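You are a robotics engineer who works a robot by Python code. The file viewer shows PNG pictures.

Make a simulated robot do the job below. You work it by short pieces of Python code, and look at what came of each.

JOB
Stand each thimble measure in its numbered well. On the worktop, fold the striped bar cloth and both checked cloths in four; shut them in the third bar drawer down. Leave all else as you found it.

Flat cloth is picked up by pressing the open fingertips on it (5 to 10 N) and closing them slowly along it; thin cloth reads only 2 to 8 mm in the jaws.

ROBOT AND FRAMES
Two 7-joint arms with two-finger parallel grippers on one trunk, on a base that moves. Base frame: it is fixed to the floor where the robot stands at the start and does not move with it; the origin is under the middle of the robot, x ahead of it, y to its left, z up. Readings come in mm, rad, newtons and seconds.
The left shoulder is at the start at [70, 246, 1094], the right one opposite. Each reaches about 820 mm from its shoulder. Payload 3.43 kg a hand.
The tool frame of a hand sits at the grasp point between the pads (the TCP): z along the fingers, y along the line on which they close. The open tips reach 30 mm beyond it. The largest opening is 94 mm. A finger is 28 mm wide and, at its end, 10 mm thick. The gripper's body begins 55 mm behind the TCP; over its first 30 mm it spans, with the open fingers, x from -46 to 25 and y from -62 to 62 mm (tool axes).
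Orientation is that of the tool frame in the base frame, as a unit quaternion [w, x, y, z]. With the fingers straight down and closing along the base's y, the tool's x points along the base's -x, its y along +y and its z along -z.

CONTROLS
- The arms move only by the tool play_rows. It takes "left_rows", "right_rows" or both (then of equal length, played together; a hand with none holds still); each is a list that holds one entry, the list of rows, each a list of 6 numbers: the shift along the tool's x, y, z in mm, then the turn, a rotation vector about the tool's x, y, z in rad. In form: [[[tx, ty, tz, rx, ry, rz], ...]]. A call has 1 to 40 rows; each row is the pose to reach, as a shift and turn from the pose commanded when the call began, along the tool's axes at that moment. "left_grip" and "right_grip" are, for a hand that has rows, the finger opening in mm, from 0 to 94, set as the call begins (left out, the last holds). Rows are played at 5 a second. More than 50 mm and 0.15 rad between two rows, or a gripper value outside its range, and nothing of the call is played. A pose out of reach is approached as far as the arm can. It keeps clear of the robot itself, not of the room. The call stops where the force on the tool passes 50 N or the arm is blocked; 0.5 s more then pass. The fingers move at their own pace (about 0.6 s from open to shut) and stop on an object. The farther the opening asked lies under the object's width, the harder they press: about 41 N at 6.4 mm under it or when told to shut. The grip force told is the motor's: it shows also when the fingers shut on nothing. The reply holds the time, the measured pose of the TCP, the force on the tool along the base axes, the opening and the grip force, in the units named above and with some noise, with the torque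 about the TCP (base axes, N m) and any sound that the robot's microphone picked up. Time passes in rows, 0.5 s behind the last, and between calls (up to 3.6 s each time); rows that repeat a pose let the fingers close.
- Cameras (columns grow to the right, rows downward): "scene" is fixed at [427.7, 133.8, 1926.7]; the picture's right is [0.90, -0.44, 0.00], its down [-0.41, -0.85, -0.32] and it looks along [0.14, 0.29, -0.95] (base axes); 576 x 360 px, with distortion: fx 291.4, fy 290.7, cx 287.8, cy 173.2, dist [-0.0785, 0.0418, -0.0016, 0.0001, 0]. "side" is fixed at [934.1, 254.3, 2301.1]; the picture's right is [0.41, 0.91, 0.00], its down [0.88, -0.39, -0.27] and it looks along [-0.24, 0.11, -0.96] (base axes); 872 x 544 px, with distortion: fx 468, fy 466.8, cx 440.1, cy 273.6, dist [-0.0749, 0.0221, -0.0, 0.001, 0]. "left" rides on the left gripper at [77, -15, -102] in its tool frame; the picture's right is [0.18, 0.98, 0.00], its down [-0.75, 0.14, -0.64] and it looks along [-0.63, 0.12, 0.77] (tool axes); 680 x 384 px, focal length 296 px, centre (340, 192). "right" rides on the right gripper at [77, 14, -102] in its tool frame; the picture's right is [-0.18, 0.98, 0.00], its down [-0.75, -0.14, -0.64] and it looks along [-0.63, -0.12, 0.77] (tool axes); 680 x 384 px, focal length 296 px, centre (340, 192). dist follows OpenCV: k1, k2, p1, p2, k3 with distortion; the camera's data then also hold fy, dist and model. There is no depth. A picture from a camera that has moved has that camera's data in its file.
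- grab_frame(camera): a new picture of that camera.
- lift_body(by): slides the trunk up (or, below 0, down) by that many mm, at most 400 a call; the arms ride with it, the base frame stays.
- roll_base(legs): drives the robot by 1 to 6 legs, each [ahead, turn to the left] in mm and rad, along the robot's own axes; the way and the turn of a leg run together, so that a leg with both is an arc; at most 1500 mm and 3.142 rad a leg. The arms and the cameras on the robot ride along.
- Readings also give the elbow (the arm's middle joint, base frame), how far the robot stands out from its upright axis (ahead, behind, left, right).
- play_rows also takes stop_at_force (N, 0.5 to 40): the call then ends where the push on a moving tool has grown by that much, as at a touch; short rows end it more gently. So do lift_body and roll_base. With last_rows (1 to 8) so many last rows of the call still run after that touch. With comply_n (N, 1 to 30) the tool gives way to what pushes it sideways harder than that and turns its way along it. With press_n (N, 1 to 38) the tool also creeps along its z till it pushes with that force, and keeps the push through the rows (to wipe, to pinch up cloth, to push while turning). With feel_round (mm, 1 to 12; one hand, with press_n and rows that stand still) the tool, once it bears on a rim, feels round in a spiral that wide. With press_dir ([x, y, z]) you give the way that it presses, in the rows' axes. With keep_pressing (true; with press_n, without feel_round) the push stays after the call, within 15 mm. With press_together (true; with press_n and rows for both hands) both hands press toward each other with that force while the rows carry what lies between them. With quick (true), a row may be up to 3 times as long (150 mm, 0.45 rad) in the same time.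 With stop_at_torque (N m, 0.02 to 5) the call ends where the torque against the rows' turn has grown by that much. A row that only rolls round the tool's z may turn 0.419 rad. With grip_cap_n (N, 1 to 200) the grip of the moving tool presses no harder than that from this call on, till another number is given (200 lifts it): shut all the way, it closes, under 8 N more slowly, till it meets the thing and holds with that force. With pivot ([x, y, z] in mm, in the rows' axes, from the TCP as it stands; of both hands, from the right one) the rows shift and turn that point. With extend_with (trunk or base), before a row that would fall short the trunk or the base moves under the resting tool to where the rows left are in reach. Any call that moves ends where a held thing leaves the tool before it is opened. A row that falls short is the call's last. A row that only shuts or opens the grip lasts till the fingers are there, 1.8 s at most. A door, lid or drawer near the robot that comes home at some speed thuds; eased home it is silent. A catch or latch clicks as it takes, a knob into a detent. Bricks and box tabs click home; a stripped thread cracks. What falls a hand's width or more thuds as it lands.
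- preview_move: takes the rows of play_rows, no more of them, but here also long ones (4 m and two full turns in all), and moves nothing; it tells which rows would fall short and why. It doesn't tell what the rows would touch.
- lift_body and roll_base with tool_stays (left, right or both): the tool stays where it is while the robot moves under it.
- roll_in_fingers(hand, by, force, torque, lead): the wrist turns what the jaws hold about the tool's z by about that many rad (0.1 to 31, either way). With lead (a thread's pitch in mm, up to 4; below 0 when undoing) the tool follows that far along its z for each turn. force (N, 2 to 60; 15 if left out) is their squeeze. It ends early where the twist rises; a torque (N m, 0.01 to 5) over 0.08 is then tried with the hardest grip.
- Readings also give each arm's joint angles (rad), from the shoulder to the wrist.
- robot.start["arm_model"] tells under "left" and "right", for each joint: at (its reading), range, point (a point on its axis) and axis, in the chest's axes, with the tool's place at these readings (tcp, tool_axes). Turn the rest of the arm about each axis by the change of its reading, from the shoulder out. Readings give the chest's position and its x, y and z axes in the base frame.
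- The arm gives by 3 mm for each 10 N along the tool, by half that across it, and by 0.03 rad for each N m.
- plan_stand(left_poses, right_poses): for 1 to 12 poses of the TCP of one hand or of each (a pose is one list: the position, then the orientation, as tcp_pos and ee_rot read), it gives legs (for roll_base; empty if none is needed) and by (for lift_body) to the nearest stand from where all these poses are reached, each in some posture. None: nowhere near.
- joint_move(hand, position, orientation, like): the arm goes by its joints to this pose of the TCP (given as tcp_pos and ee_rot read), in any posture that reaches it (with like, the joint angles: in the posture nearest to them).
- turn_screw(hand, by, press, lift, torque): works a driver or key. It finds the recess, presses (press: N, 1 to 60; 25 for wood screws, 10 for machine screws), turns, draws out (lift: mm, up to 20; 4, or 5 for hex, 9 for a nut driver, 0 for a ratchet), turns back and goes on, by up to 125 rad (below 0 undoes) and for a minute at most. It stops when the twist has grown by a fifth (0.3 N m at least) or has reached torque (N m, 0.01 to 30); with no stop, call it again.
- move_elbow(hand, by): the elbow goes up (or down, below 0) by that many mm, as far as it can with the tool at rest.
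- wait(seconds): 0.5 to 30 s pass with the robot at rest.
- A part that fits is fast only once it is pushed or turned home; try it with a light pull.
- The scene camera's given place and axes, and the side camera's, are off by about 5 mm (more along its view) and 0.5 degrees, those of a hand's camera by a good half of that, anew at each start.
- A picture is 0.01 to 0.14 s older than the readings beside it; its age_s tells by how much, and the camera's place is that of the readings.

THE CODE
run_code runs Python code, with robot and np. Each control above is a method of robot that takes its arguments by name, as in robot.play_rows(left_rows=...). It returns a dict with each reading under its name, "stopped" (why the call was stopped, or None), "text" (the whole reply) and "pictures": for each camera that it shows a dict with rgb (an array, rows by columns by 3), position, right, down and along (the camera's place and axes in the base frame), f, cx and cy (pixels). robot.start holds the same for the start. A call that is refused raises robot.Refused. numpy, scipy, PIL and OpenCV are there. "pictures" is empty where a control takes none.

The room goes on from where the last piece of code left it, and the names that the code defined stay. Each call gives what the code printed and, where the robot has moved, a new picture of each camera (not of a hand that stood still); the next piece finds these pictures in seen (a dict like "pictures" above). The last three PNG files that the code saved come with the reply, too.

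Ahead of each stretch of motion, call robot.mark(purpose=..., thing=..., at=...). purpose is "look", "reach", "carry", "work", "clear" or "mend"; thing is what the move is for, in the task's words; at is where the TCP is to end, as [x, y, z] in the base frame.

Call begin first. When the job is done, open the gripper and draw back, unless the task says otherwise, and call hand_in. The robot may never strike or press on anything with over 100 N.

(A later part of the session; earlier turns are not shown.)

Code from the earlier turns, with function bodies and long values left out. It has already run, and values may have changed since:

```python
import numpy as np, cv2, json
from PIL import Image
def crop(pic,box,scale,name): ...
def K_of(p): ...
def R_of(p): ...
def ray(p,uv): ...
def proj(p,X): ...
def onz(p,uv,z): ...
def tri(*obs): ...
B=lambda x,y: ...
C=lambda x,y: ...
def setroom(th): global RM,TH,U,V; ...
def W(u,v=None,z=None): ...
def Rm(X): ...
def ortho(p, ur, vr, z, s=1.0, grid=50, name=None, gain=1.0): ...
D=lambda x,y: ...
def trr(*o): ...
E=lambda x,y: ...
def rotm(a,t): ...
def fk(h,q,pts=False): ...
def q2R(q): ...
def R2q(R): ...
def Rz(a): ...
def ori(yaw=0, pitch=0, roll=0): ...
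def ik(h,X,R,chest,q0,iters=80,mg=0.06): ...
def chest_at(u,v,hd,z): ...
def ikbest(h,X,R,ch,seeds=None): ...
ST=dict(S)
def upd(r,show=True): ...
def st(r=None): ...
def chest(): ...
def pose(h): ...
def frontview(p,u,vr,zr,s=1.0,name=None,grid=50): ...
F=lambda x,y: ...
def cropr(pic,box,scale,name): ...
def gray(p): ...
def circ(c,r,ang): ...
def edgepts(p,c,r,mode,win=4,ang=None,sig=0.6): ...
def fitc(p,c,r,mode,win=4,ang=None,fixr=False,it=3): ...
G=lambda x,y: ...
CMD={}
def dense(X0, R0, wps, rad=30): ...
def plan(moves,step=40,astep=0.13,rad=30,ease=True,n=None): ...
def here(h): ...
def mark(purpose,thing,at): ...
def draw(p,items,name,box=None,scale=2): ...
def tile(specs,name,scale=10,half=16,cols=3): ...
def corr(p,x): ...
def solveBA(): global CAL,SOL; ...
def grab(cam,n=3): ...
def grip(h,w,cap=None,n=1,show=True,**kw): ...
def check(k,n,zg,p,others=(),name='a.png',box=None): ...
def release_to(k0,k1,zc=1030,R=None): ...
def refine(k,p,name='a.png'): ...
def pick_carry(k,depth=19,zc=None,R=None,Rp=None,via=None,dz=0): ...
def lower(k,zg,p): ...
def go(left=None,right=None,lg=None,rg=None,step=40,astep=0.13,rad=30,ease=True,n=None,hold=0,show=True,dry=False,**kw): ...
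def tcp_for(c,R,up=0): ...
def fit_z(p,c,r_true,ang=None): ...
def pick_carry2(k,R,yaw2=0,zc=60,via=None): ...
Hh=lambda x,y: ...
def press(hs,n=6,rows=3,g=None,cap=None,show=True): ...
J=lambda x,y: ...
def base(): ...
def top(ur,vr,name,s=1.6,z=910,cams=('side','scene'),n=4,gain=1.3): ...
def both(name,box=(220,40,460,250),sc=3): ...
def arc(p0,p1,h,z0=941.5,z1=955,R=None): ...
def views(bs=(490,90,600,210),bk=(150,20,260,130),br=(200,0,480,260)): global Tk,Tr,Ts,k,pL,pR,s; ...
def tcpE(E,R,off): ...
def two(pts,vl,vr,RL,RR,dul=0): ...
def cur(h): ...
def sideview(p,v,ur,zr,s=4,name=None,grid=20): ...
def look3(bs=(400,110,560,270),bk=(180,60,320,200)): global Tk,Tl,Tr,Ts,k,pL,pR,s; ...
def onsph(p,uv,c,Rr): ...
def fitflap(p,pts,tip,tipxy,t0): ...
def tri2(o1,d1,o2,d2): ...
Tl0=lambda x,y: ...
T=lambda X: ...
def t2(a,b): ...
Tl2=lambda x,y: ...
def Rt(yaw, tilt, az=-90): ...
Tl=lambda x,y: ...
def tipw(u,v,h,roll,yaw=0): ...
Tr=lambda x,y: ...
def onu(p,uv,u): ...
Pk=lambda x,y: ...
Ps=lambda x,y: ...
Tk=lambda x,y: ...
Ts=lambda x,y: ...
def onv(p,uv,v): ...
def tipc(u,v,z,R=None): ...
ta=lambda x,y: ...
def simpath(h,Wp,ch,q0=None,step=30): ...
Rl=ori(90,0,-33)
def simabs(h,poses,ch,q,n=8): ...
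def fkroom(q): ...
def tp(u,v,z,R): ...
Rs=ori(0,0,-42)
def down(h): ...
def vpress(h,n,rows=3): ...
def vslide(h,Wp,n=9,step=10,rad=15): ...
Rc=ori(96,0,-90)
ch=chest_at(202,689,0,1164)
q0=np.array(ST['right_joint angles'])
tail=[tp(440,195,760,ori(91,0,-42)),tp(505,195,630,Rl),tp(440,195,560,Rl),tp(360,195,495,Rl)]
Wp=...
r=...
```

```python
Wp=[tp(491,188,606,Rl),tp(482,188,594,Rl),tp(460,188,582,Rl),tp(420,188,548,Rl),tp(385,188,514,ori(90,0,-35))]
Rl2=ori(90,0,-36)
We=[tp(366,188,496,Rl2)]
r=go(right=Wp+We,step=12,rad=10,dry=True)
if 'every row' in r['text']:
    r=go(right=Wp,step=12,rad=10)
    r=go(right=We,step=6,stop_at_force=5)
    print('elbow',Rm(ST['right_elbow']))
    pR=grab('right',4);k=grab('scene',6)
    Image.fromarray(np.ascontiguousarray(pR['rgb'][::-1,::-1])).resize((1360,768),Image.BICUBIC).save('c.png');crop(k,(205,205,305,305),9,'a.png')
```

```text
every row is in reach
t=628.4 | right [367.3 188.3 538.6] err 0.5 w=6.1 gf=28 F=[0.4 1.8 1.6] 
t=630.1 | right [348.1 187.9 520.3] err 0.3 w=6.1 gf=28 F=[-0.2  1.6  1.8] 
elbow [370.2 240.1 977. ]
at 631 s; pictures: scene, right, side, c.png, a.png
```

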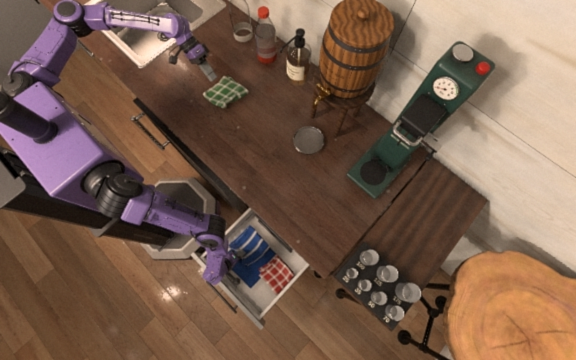

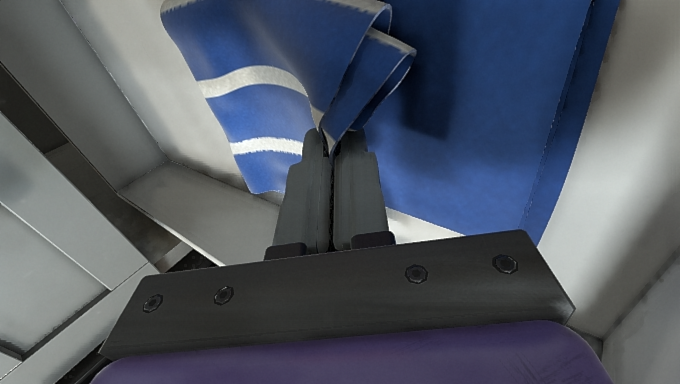

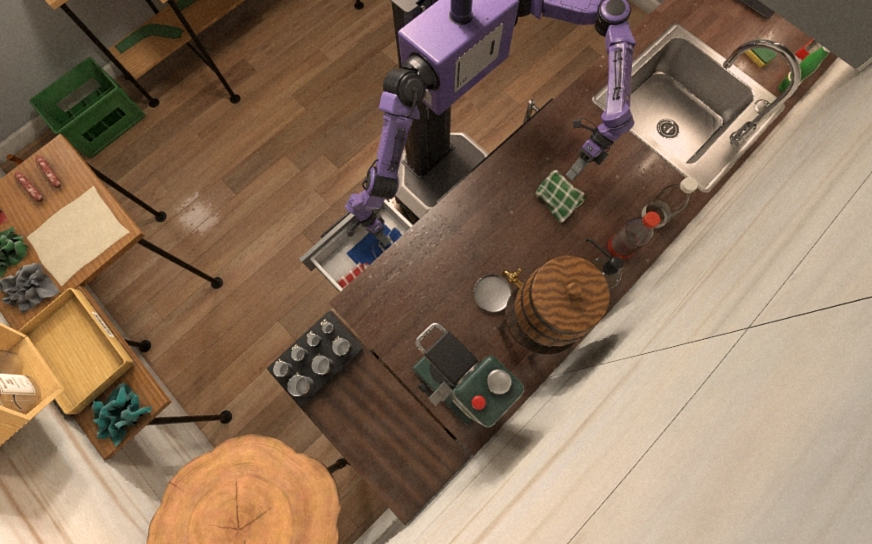

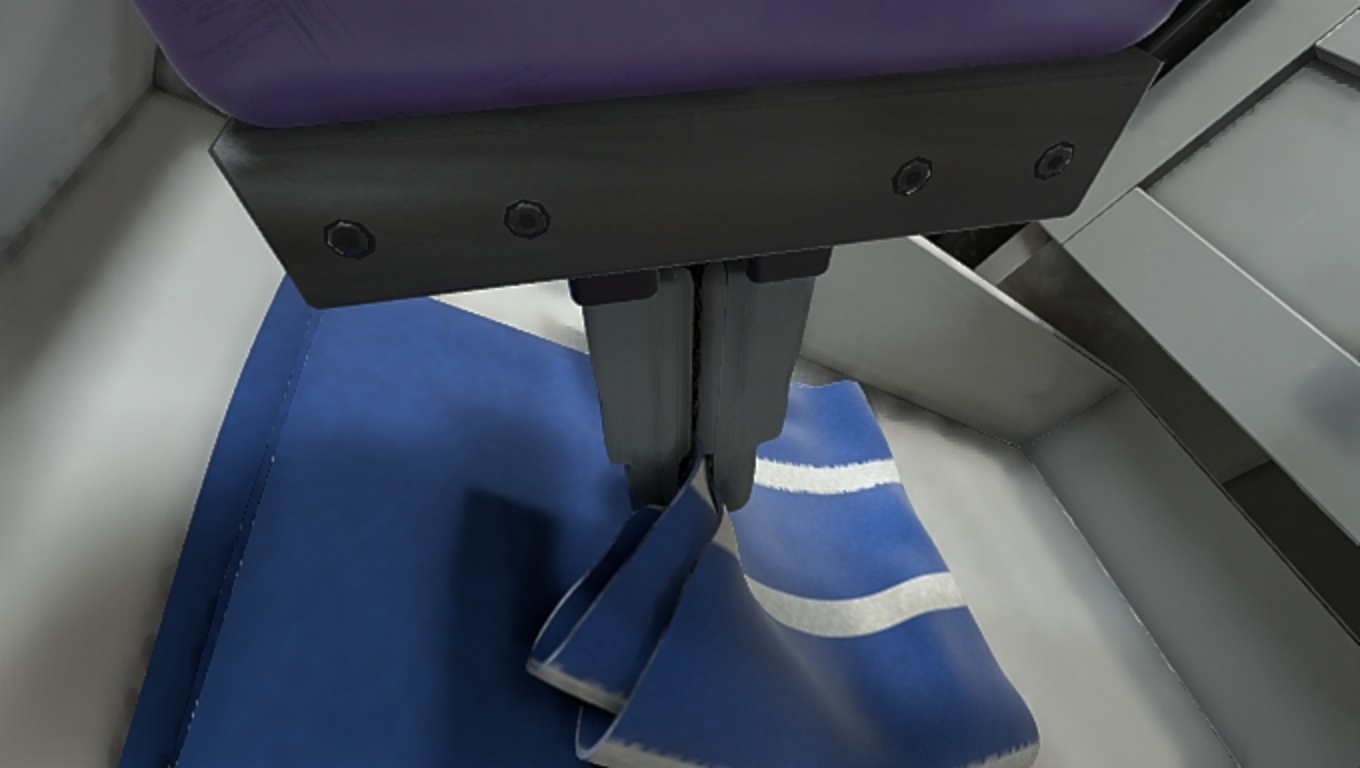

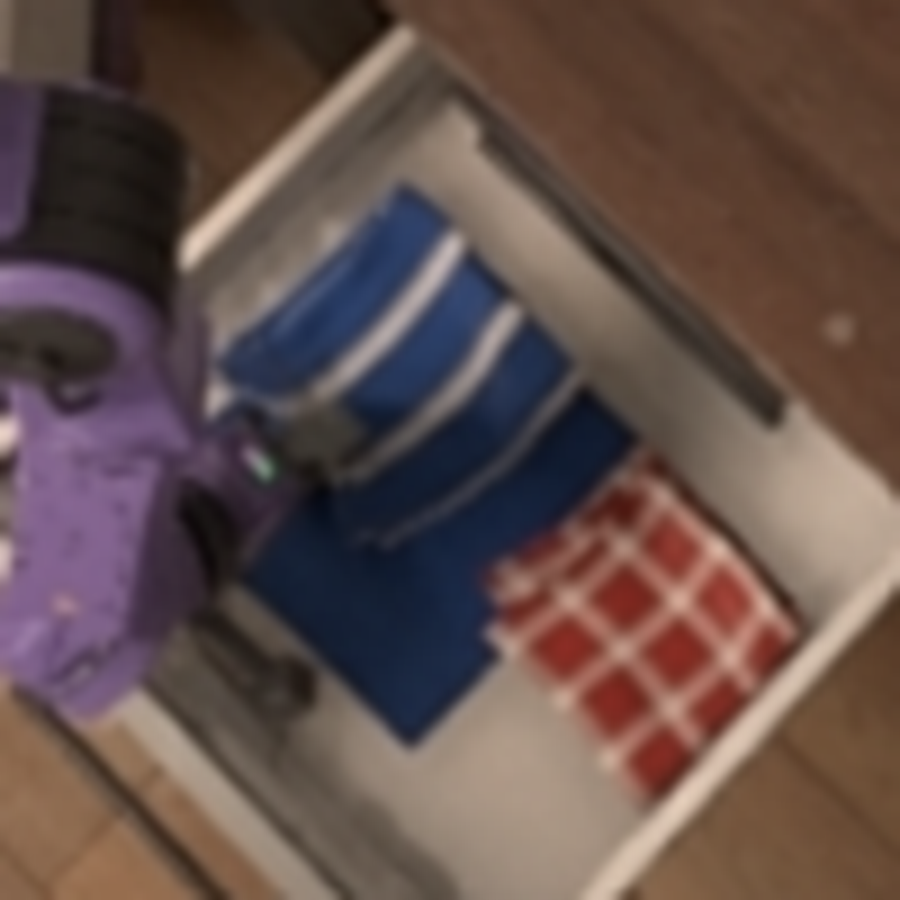

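```python
mark('clear','striped bar cloth: let go in the drawer',(360,150,740))
grip('right',34,n=1)
Wp=[tp(338,188,535,Rl2),tp(335,175,620,ori(90,0,-30)),tp(385,150,710,ori(91,0,-28))]
r=go(right=Wp,step=28,rad=20)
pR=grab('right',4);k=grab('scene',6);pL=grab('left',4);s=grab('side',6)
Image.fromarray(np.hstack([ortho(q,(220,560),(-90,320),484,2,50,None,g) for q,g in ((pR,1.2),(k,1.5))])).save('a.png')
Image.fromarray(np.hstack([ortho(q,(680,880),(540,730),914,3.2,25,None,g) for q,g in ((pL,1),(s,1.3),(k,1.3))])).save('b.png');print(Rm(ST['right_elbow']))
```

```text
grip right t=631.2 None [348.  187.8 520. ] 34.2 0.0 [-0.3  1.3  1.8]
t=633.8 | right [370.4 149.8 736.4] err 0.6 w=34.2 gf=0 F=[-0.4  1.5  0.9] 
[ 459.6  219.3 1180. ]
at 634 s; pictures: scene, right, side, a.png, b.png
```

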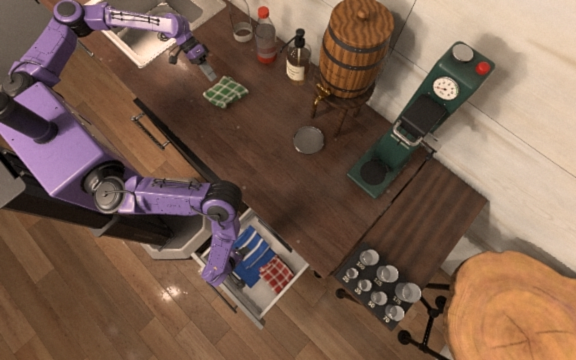

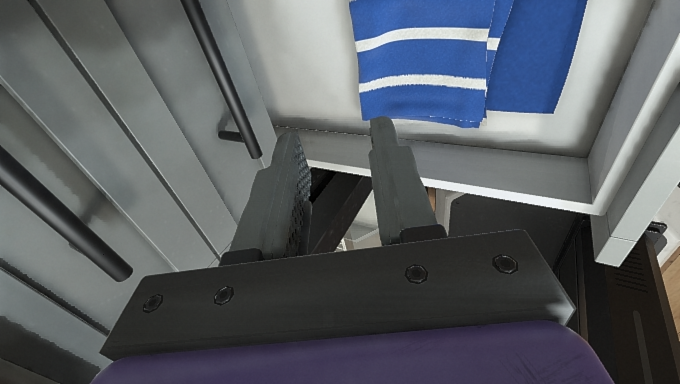

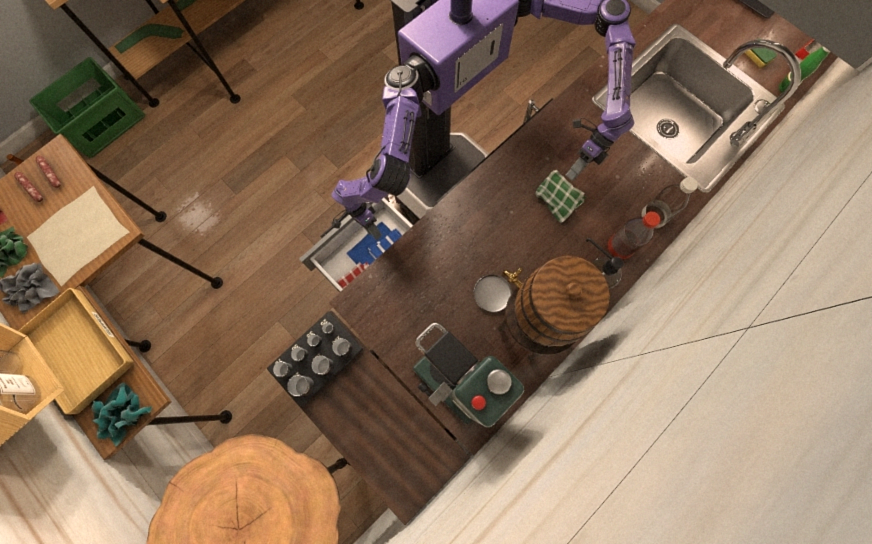

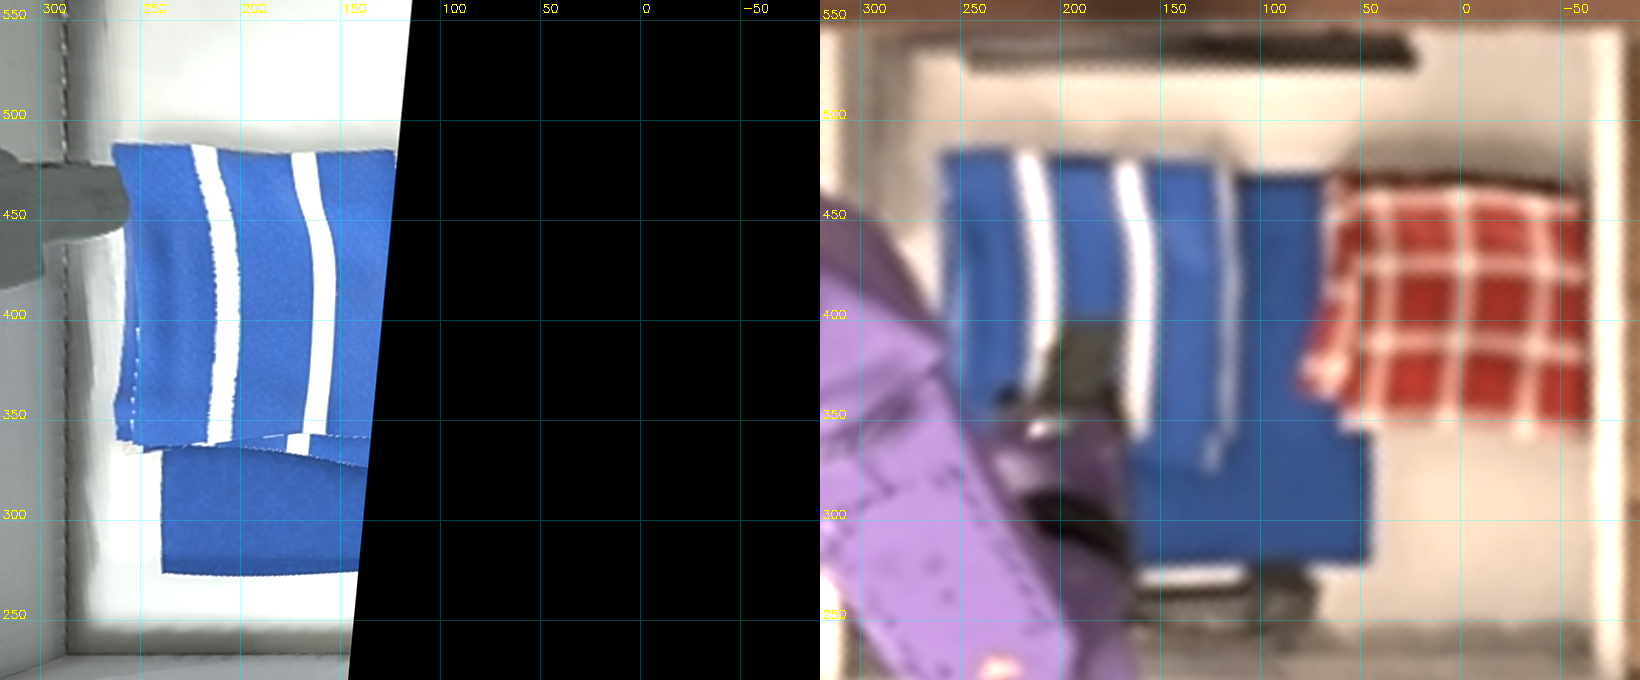

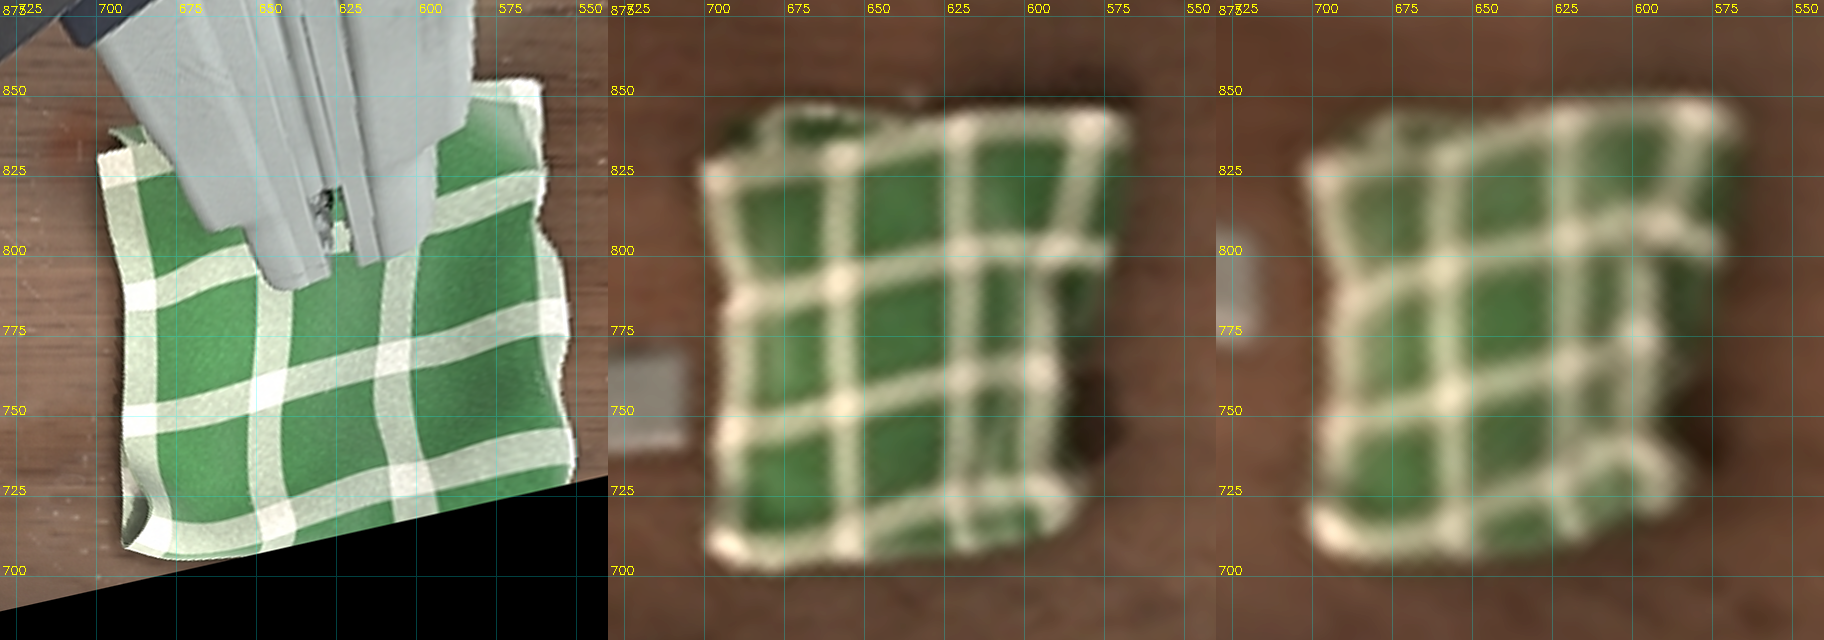

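```python
CMD.pop('left',None)
Rs7=ori(7,0,-42)
mark('reach','green checked cloth: fingertip on it, to slide it to the edge',tp(770,660,920,Rs7)[0])
r=go(left=[tp(770,663,950,Rs7),tp(770,660,921,Rs7)],step=18)
vpress('left',9,4)
pA=grab('left',2)
mark('work','green checked cloth: slide it to the front edge',(549,361,942))
r=vslide('left',[tp(690,560,920,Rs)],step=11)
pL=grab('left',2)
Image.fromarray(np.hstack([np.ascontiguousarray(q['rgb'][::-1,::-1])[100:384,130:520] for q in (pA,pL)])).resize((1800,655),Image.BICUBIC).save('c.png')
P=top((590,800),(440,650),'a.png',s=3,z=914)
```

```text
t=635.3 | left [767.4 680.1 944.5] err 1.2 w=2.6 gf=0 F=[ 1.7 -0.1  0.2] 
vpress [767.5 680.5 943.4] [1.2 0.8 8.3]
t=639.4 | left [691.5 581.8 943.5] err 2.3 w=2.2 gf=0 F=[1.9 0.8 7.4]
at 639 s; pictures: scene, left, side, c.png, a.png
```

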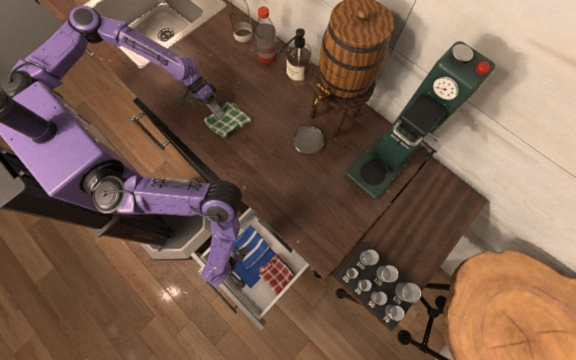

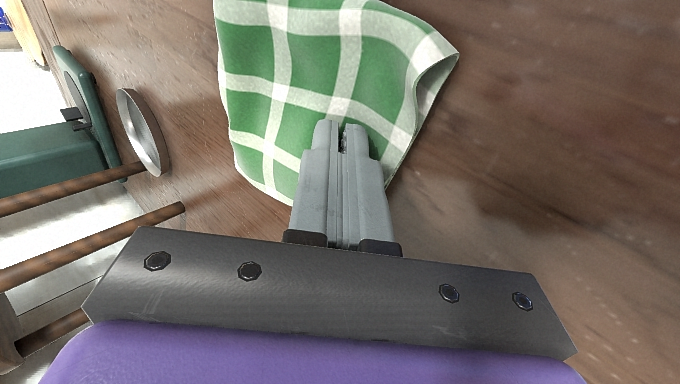

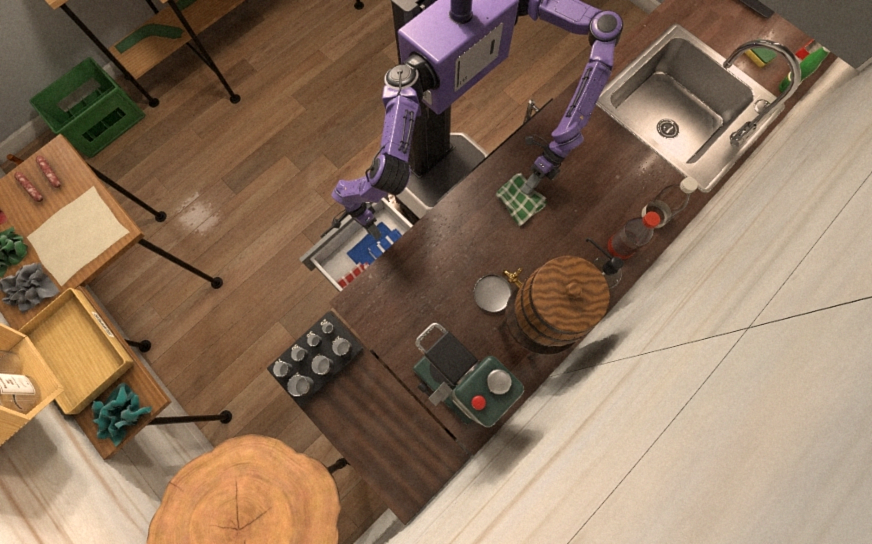

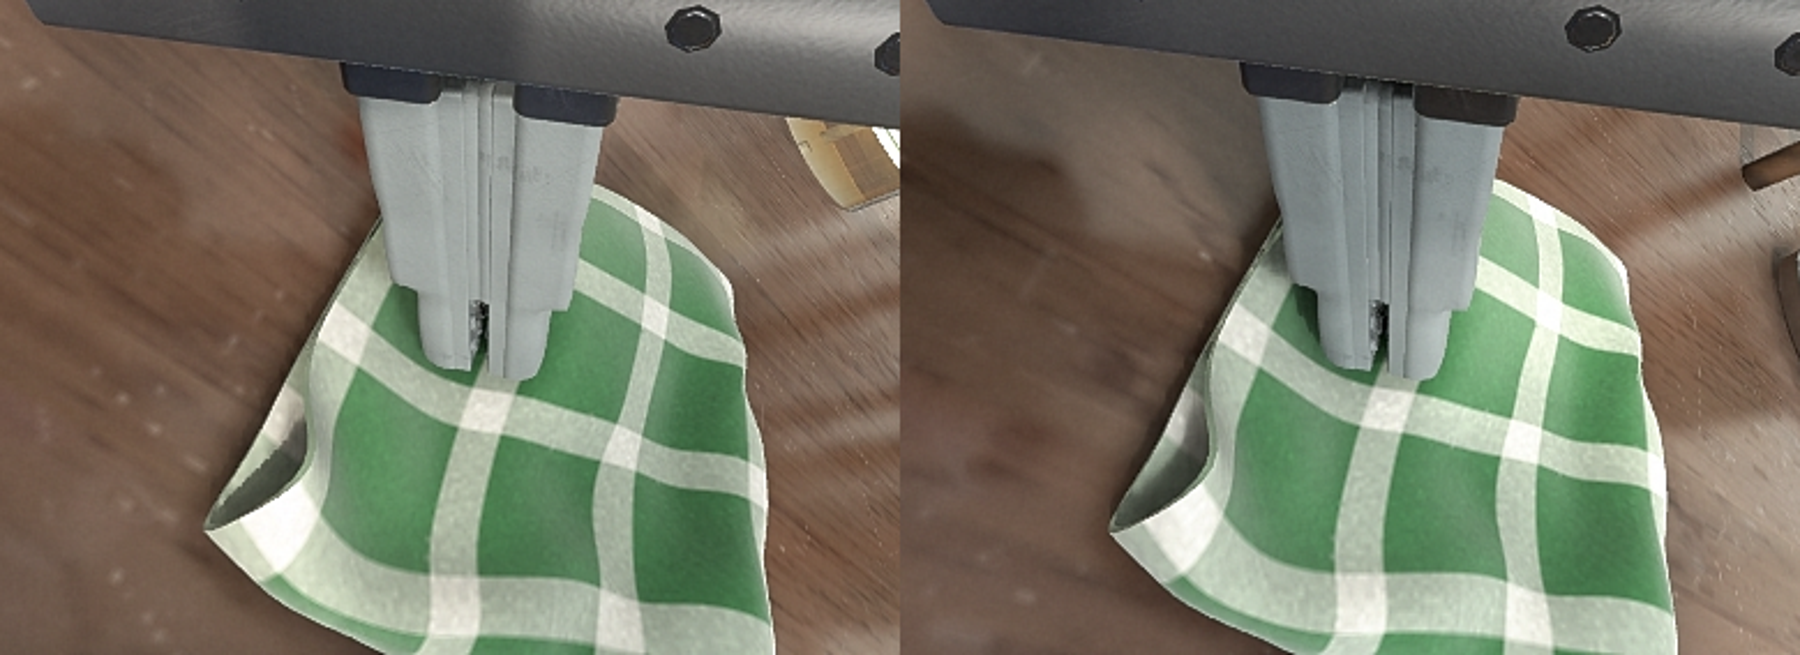

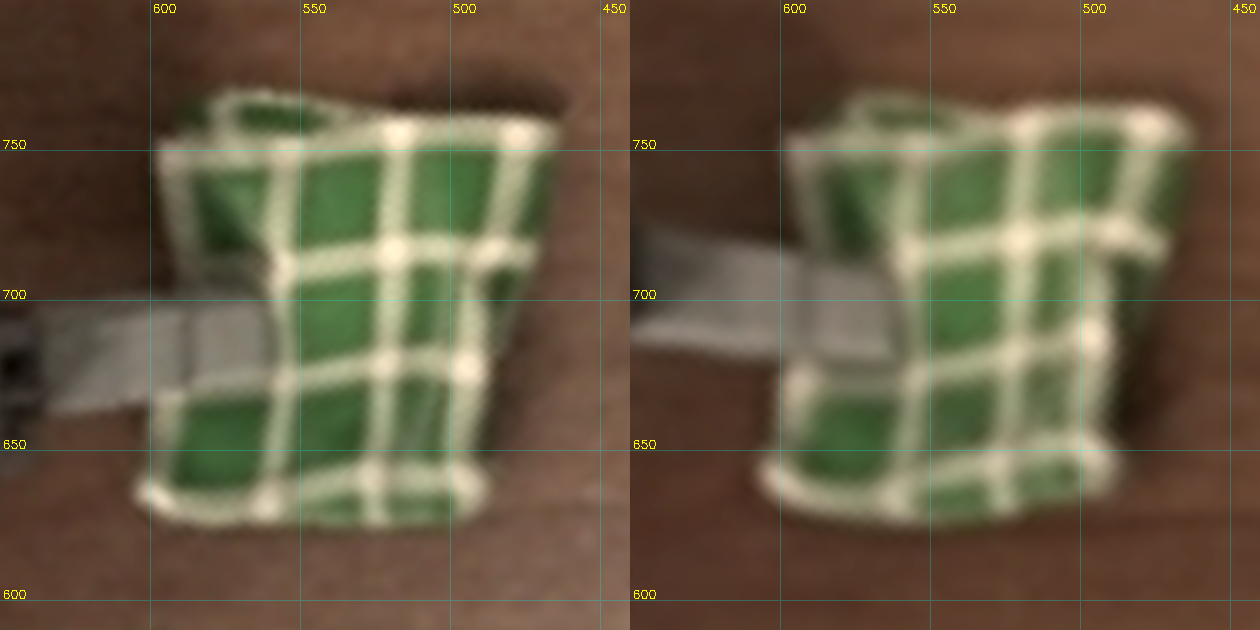

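```python
Wp=[tp(600,390,920,Rs),tp(546,341,920,Rs)]
z=here('left')[2]
r=go(left=[(np.r_[w[0][:2],z],w[1]) for w in Wp],step=11,dry=True)
if 'every row' in r['text']:
    r=vslide('left',Wp,step=11,rad=25)
    pL0=grab('left',2)
    Lw=[tp(552,368,980,Rs),tp(560,620,1060,ori(0,0,-35)),((500,960,1150),ori(-15,0,-10))]
    Rw=[tp(400,180,780,ori(92,0,-40)),tp(415,235,870,ori(96,0,-70)),tp(455,308,900,Rc)]
    r=go(left=Lw,right=Rw,dry=True)
    if 'every row' in r['text']:
        mark('reach','green checked cloth: overhanging edge',tp(516,320,912,Rc)[0])
        r=go(left=Lw,right=Rw,rg=94,lg=60);print(Rm(ST['right_elbow']))
    pR=grab('right',4)
    Image.fromarray(np.ascontiguousarray(np.rot90(pR['rgb'][0:260,230:510],-1))).resize((1040,1120),Image.BICUBIC).save('c.png')
    s=grab('side',5);k=grab('scene',5);Image.fromarray(np.hstack([ortho(q,(440,680),(200,440),910,3,50,None,1.3) for q in (s,k)])).save('b.png');st()
```

```text
every row is in reach
t=645.3 | left [548.1 362.4 943.8] err 2.5 w=2.2 gf=0 F=[2.2 0.5 7.4] 
every row is in reach
t=649.5 | left [ 499.7  960.2 1144.6] err 5.4 w=60.5 gf=0 F=[ 0.5 -0.4 -0.5] | right [425.6 304.2 899.8] err 0.8 w=94.1 gf=0 F=[0.1 4.  3.4] 
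[ 316.7  157.6 1201. ]
t=649.5 stop=None
 left room [ 499.7  960.2 1144.6] w=60.5 gf=0 F=[ 0.5 -0.4 -0.5] q=[ 2.59  1.51  1.17  2.36 -0.08 -2.31  1.57]
 right room [425.6 304.2 899.8] w=94.1 gf=0 F=[0.1 4.  3.4] q=[ 2.52  1.29 -1.14  2.31 -2.43  2.19 -2.85]
at 649 s; pictures: scene, right, left, side, c.png, b.png
```

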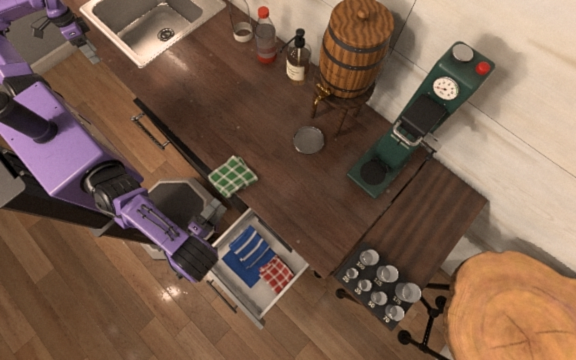

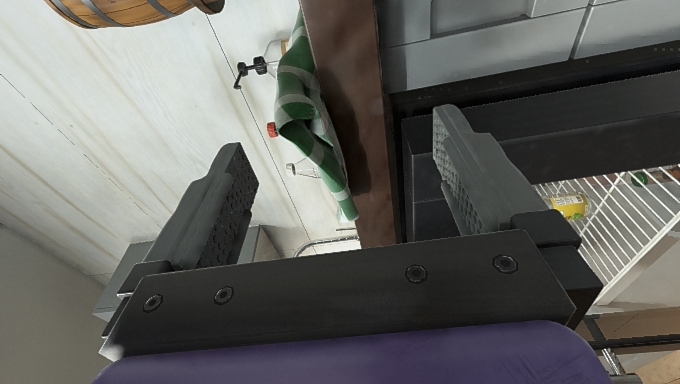

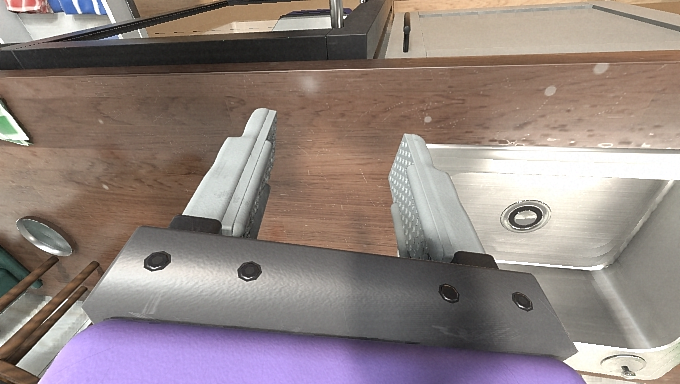

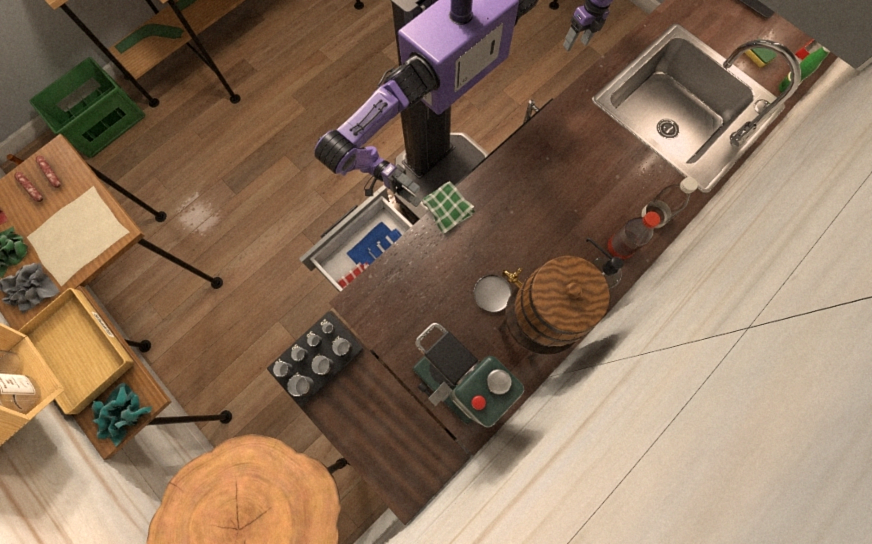

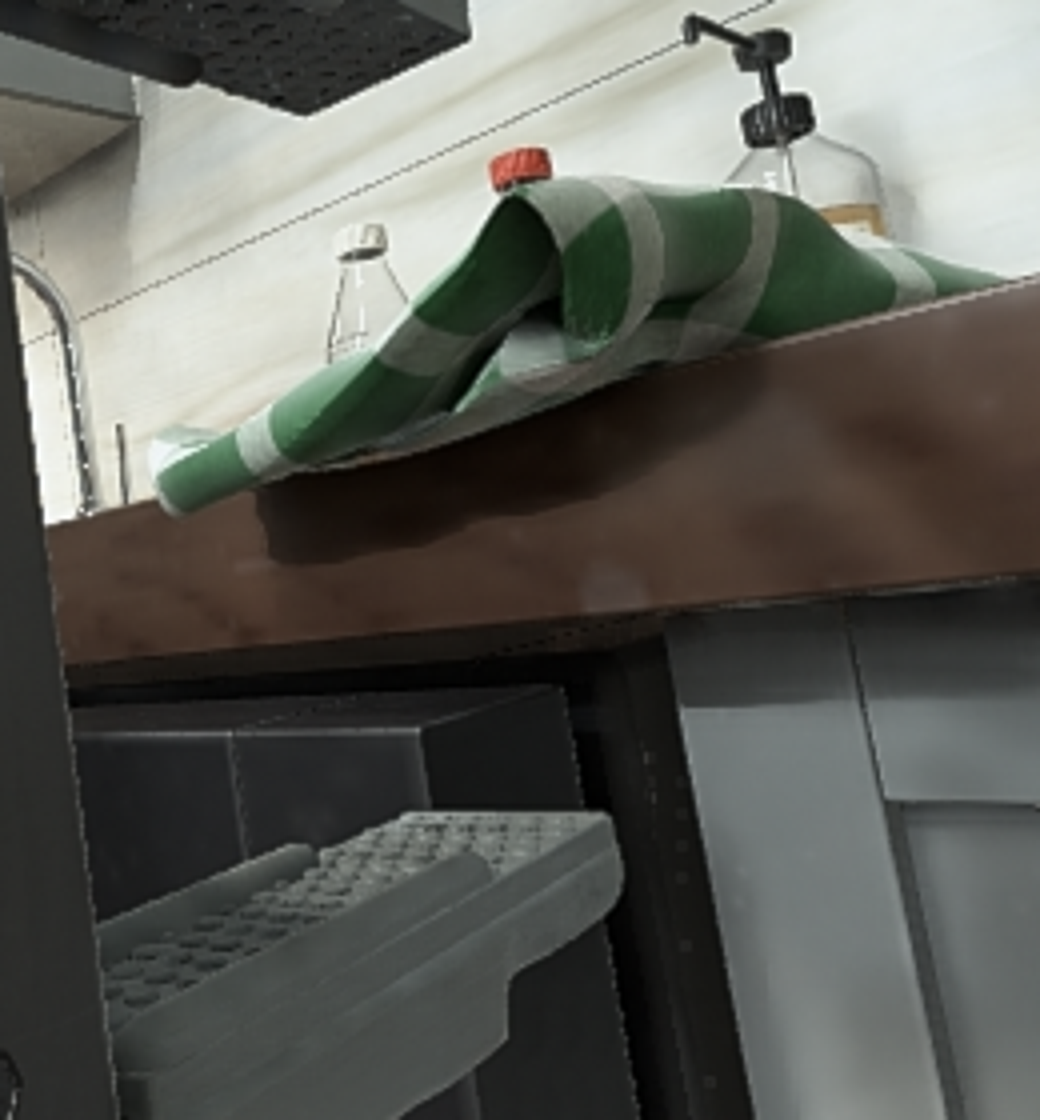

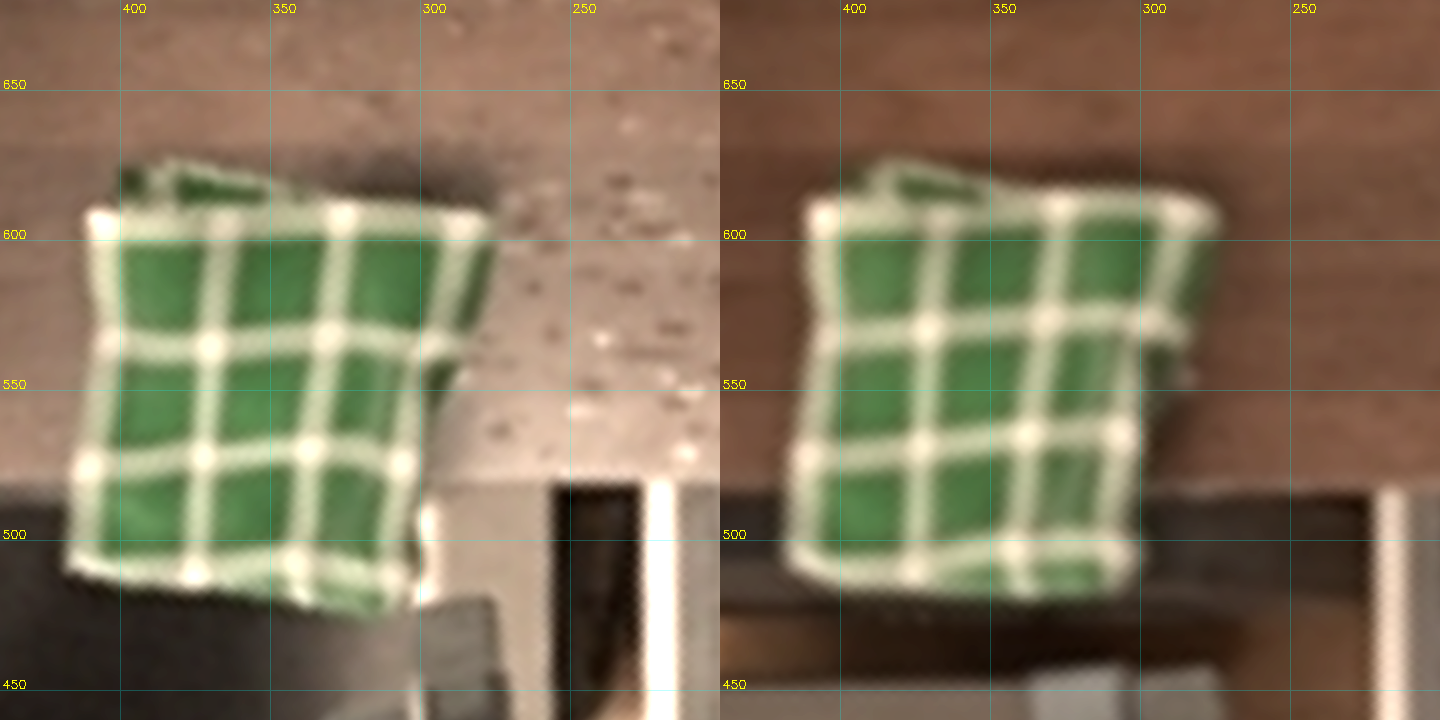

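```python
pR=grab('right',6)
im=np.rot90(pR['rgb'][40:240,260:380],-1).astype(np.float32)
im=255*(im/255)**0.7
Image.fromarray(im.astype(np.uint8)).resize((1600,960),Image.BICUBIC).save('c.png')
Tz=lambda x,y:(260+y/8-.5,239-x/8+.5)
# draw guide lines: u=const at z=908
img=np.array(Image.open('c.png')).copy()
for u,c in ((520,(255,255,0)),(505,(255,0,0)),(490,(0,255,255))):
    pts=np.array([proj(pR,W(u,v,908)) for v in range(290,421,10)])
    xy=np.c_[(239.5-pts[:,1])*8,(pts[:,0]+.5-260)*8].astype(int)
    for j,(x,y) in enumerate(xy):
        cv2.circle(img,(x,y),3,c,-1)
        if u==490 and j%2==1:cv2.putText(img,str(290+10*j),(x-15,y-8),0,0.5,c,1)
Image.fromarray(img).save('a.png')
Image.fromarray(np.ascontiguousarray(pL0['rgb'][::-1,::-1])).resize((1360,768),Image.BICUBIC).save('b.png')
```

```text
at 649 s; pictures: c.png, a.png, b.png
```

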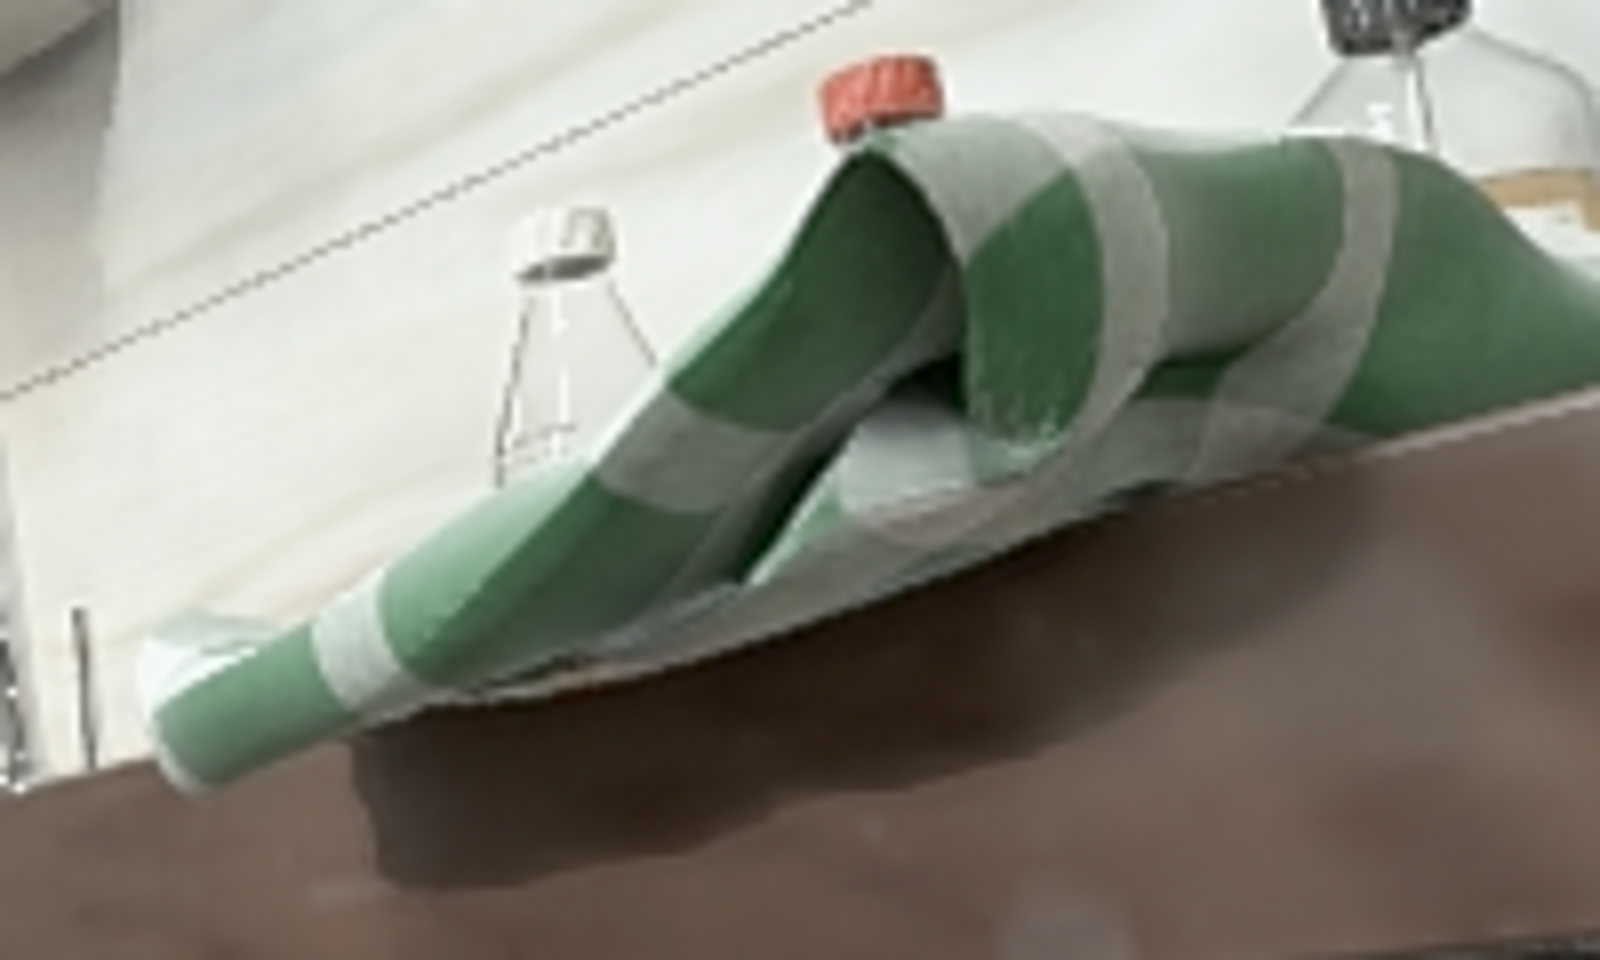

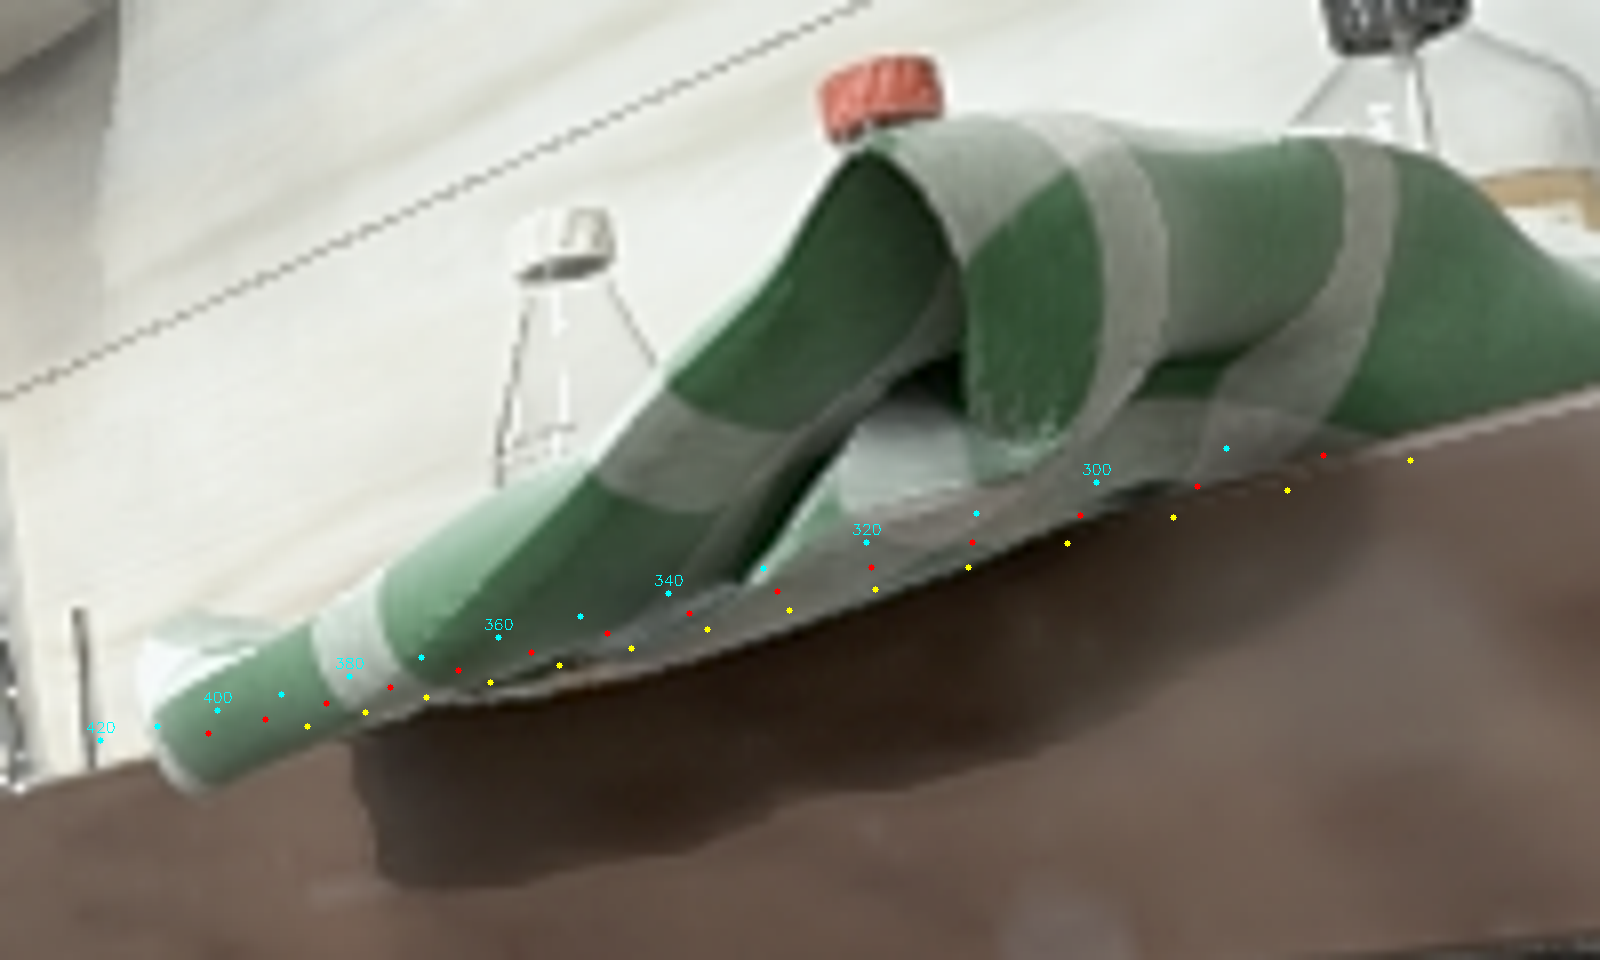

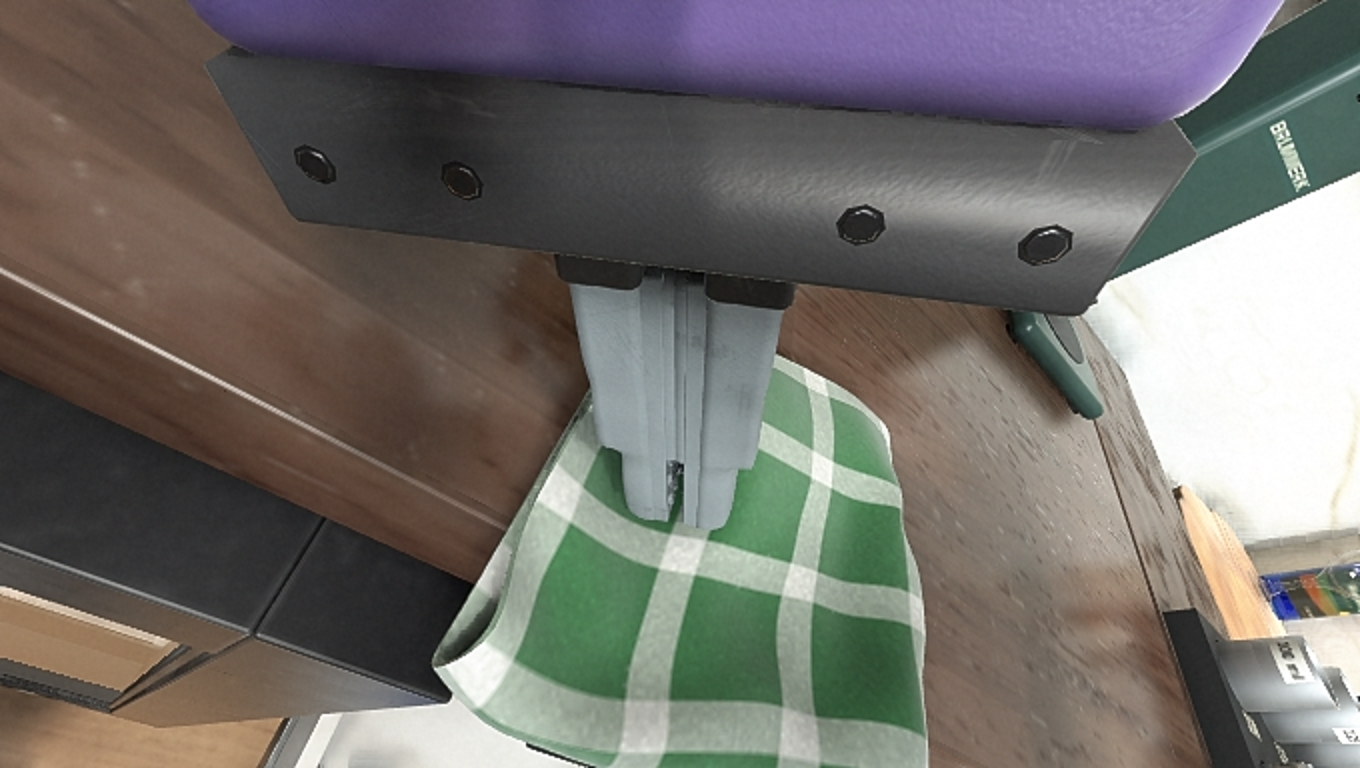

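```python
st()
```

```text
t=649.5 stop=None
 left room [ 499.7  960.2 1144.6] w=60.5 gf=0 F=[ 0.5 -0.4 -0.5] q=[ 2.59  1.51  1.17  2.36 -0.08 -2.31  1.57]
 right room [425.6 304.2 899.8] w=94.1 gf=0 F=[0.1 4.  3.4] q=[ 2.52  1.29 -1.14  2.31 -2.43  2.19 -2.85]
at 649 s; pictures: none, as the robot has not moved
```

```python
pr=grab('right',4); ps=grab('side',4); pc=grab('scene',4)
cropr(pr,(0,0,680,384),2,'a.png')
a=ortho(ps,(430,700),(230,480),912,3,50,None,1.2); b=ortho(pc,(430,700),(230,480),912,3,50,None,1.2)
Image.fromarray(np.hstack([a,b])).save('b.png')
Image.fromarray(ps['rgb']).resize((1308,816),Image.LANCZOS).save('c.png')
print(Rm(pr['position']), Rm(ST['right_elbow']))
```

```text
[335.3 215.9 884.9] [ 316.7  157.6 1201. ]
at 649 s; pictures: a.png, b.png, c.png
```

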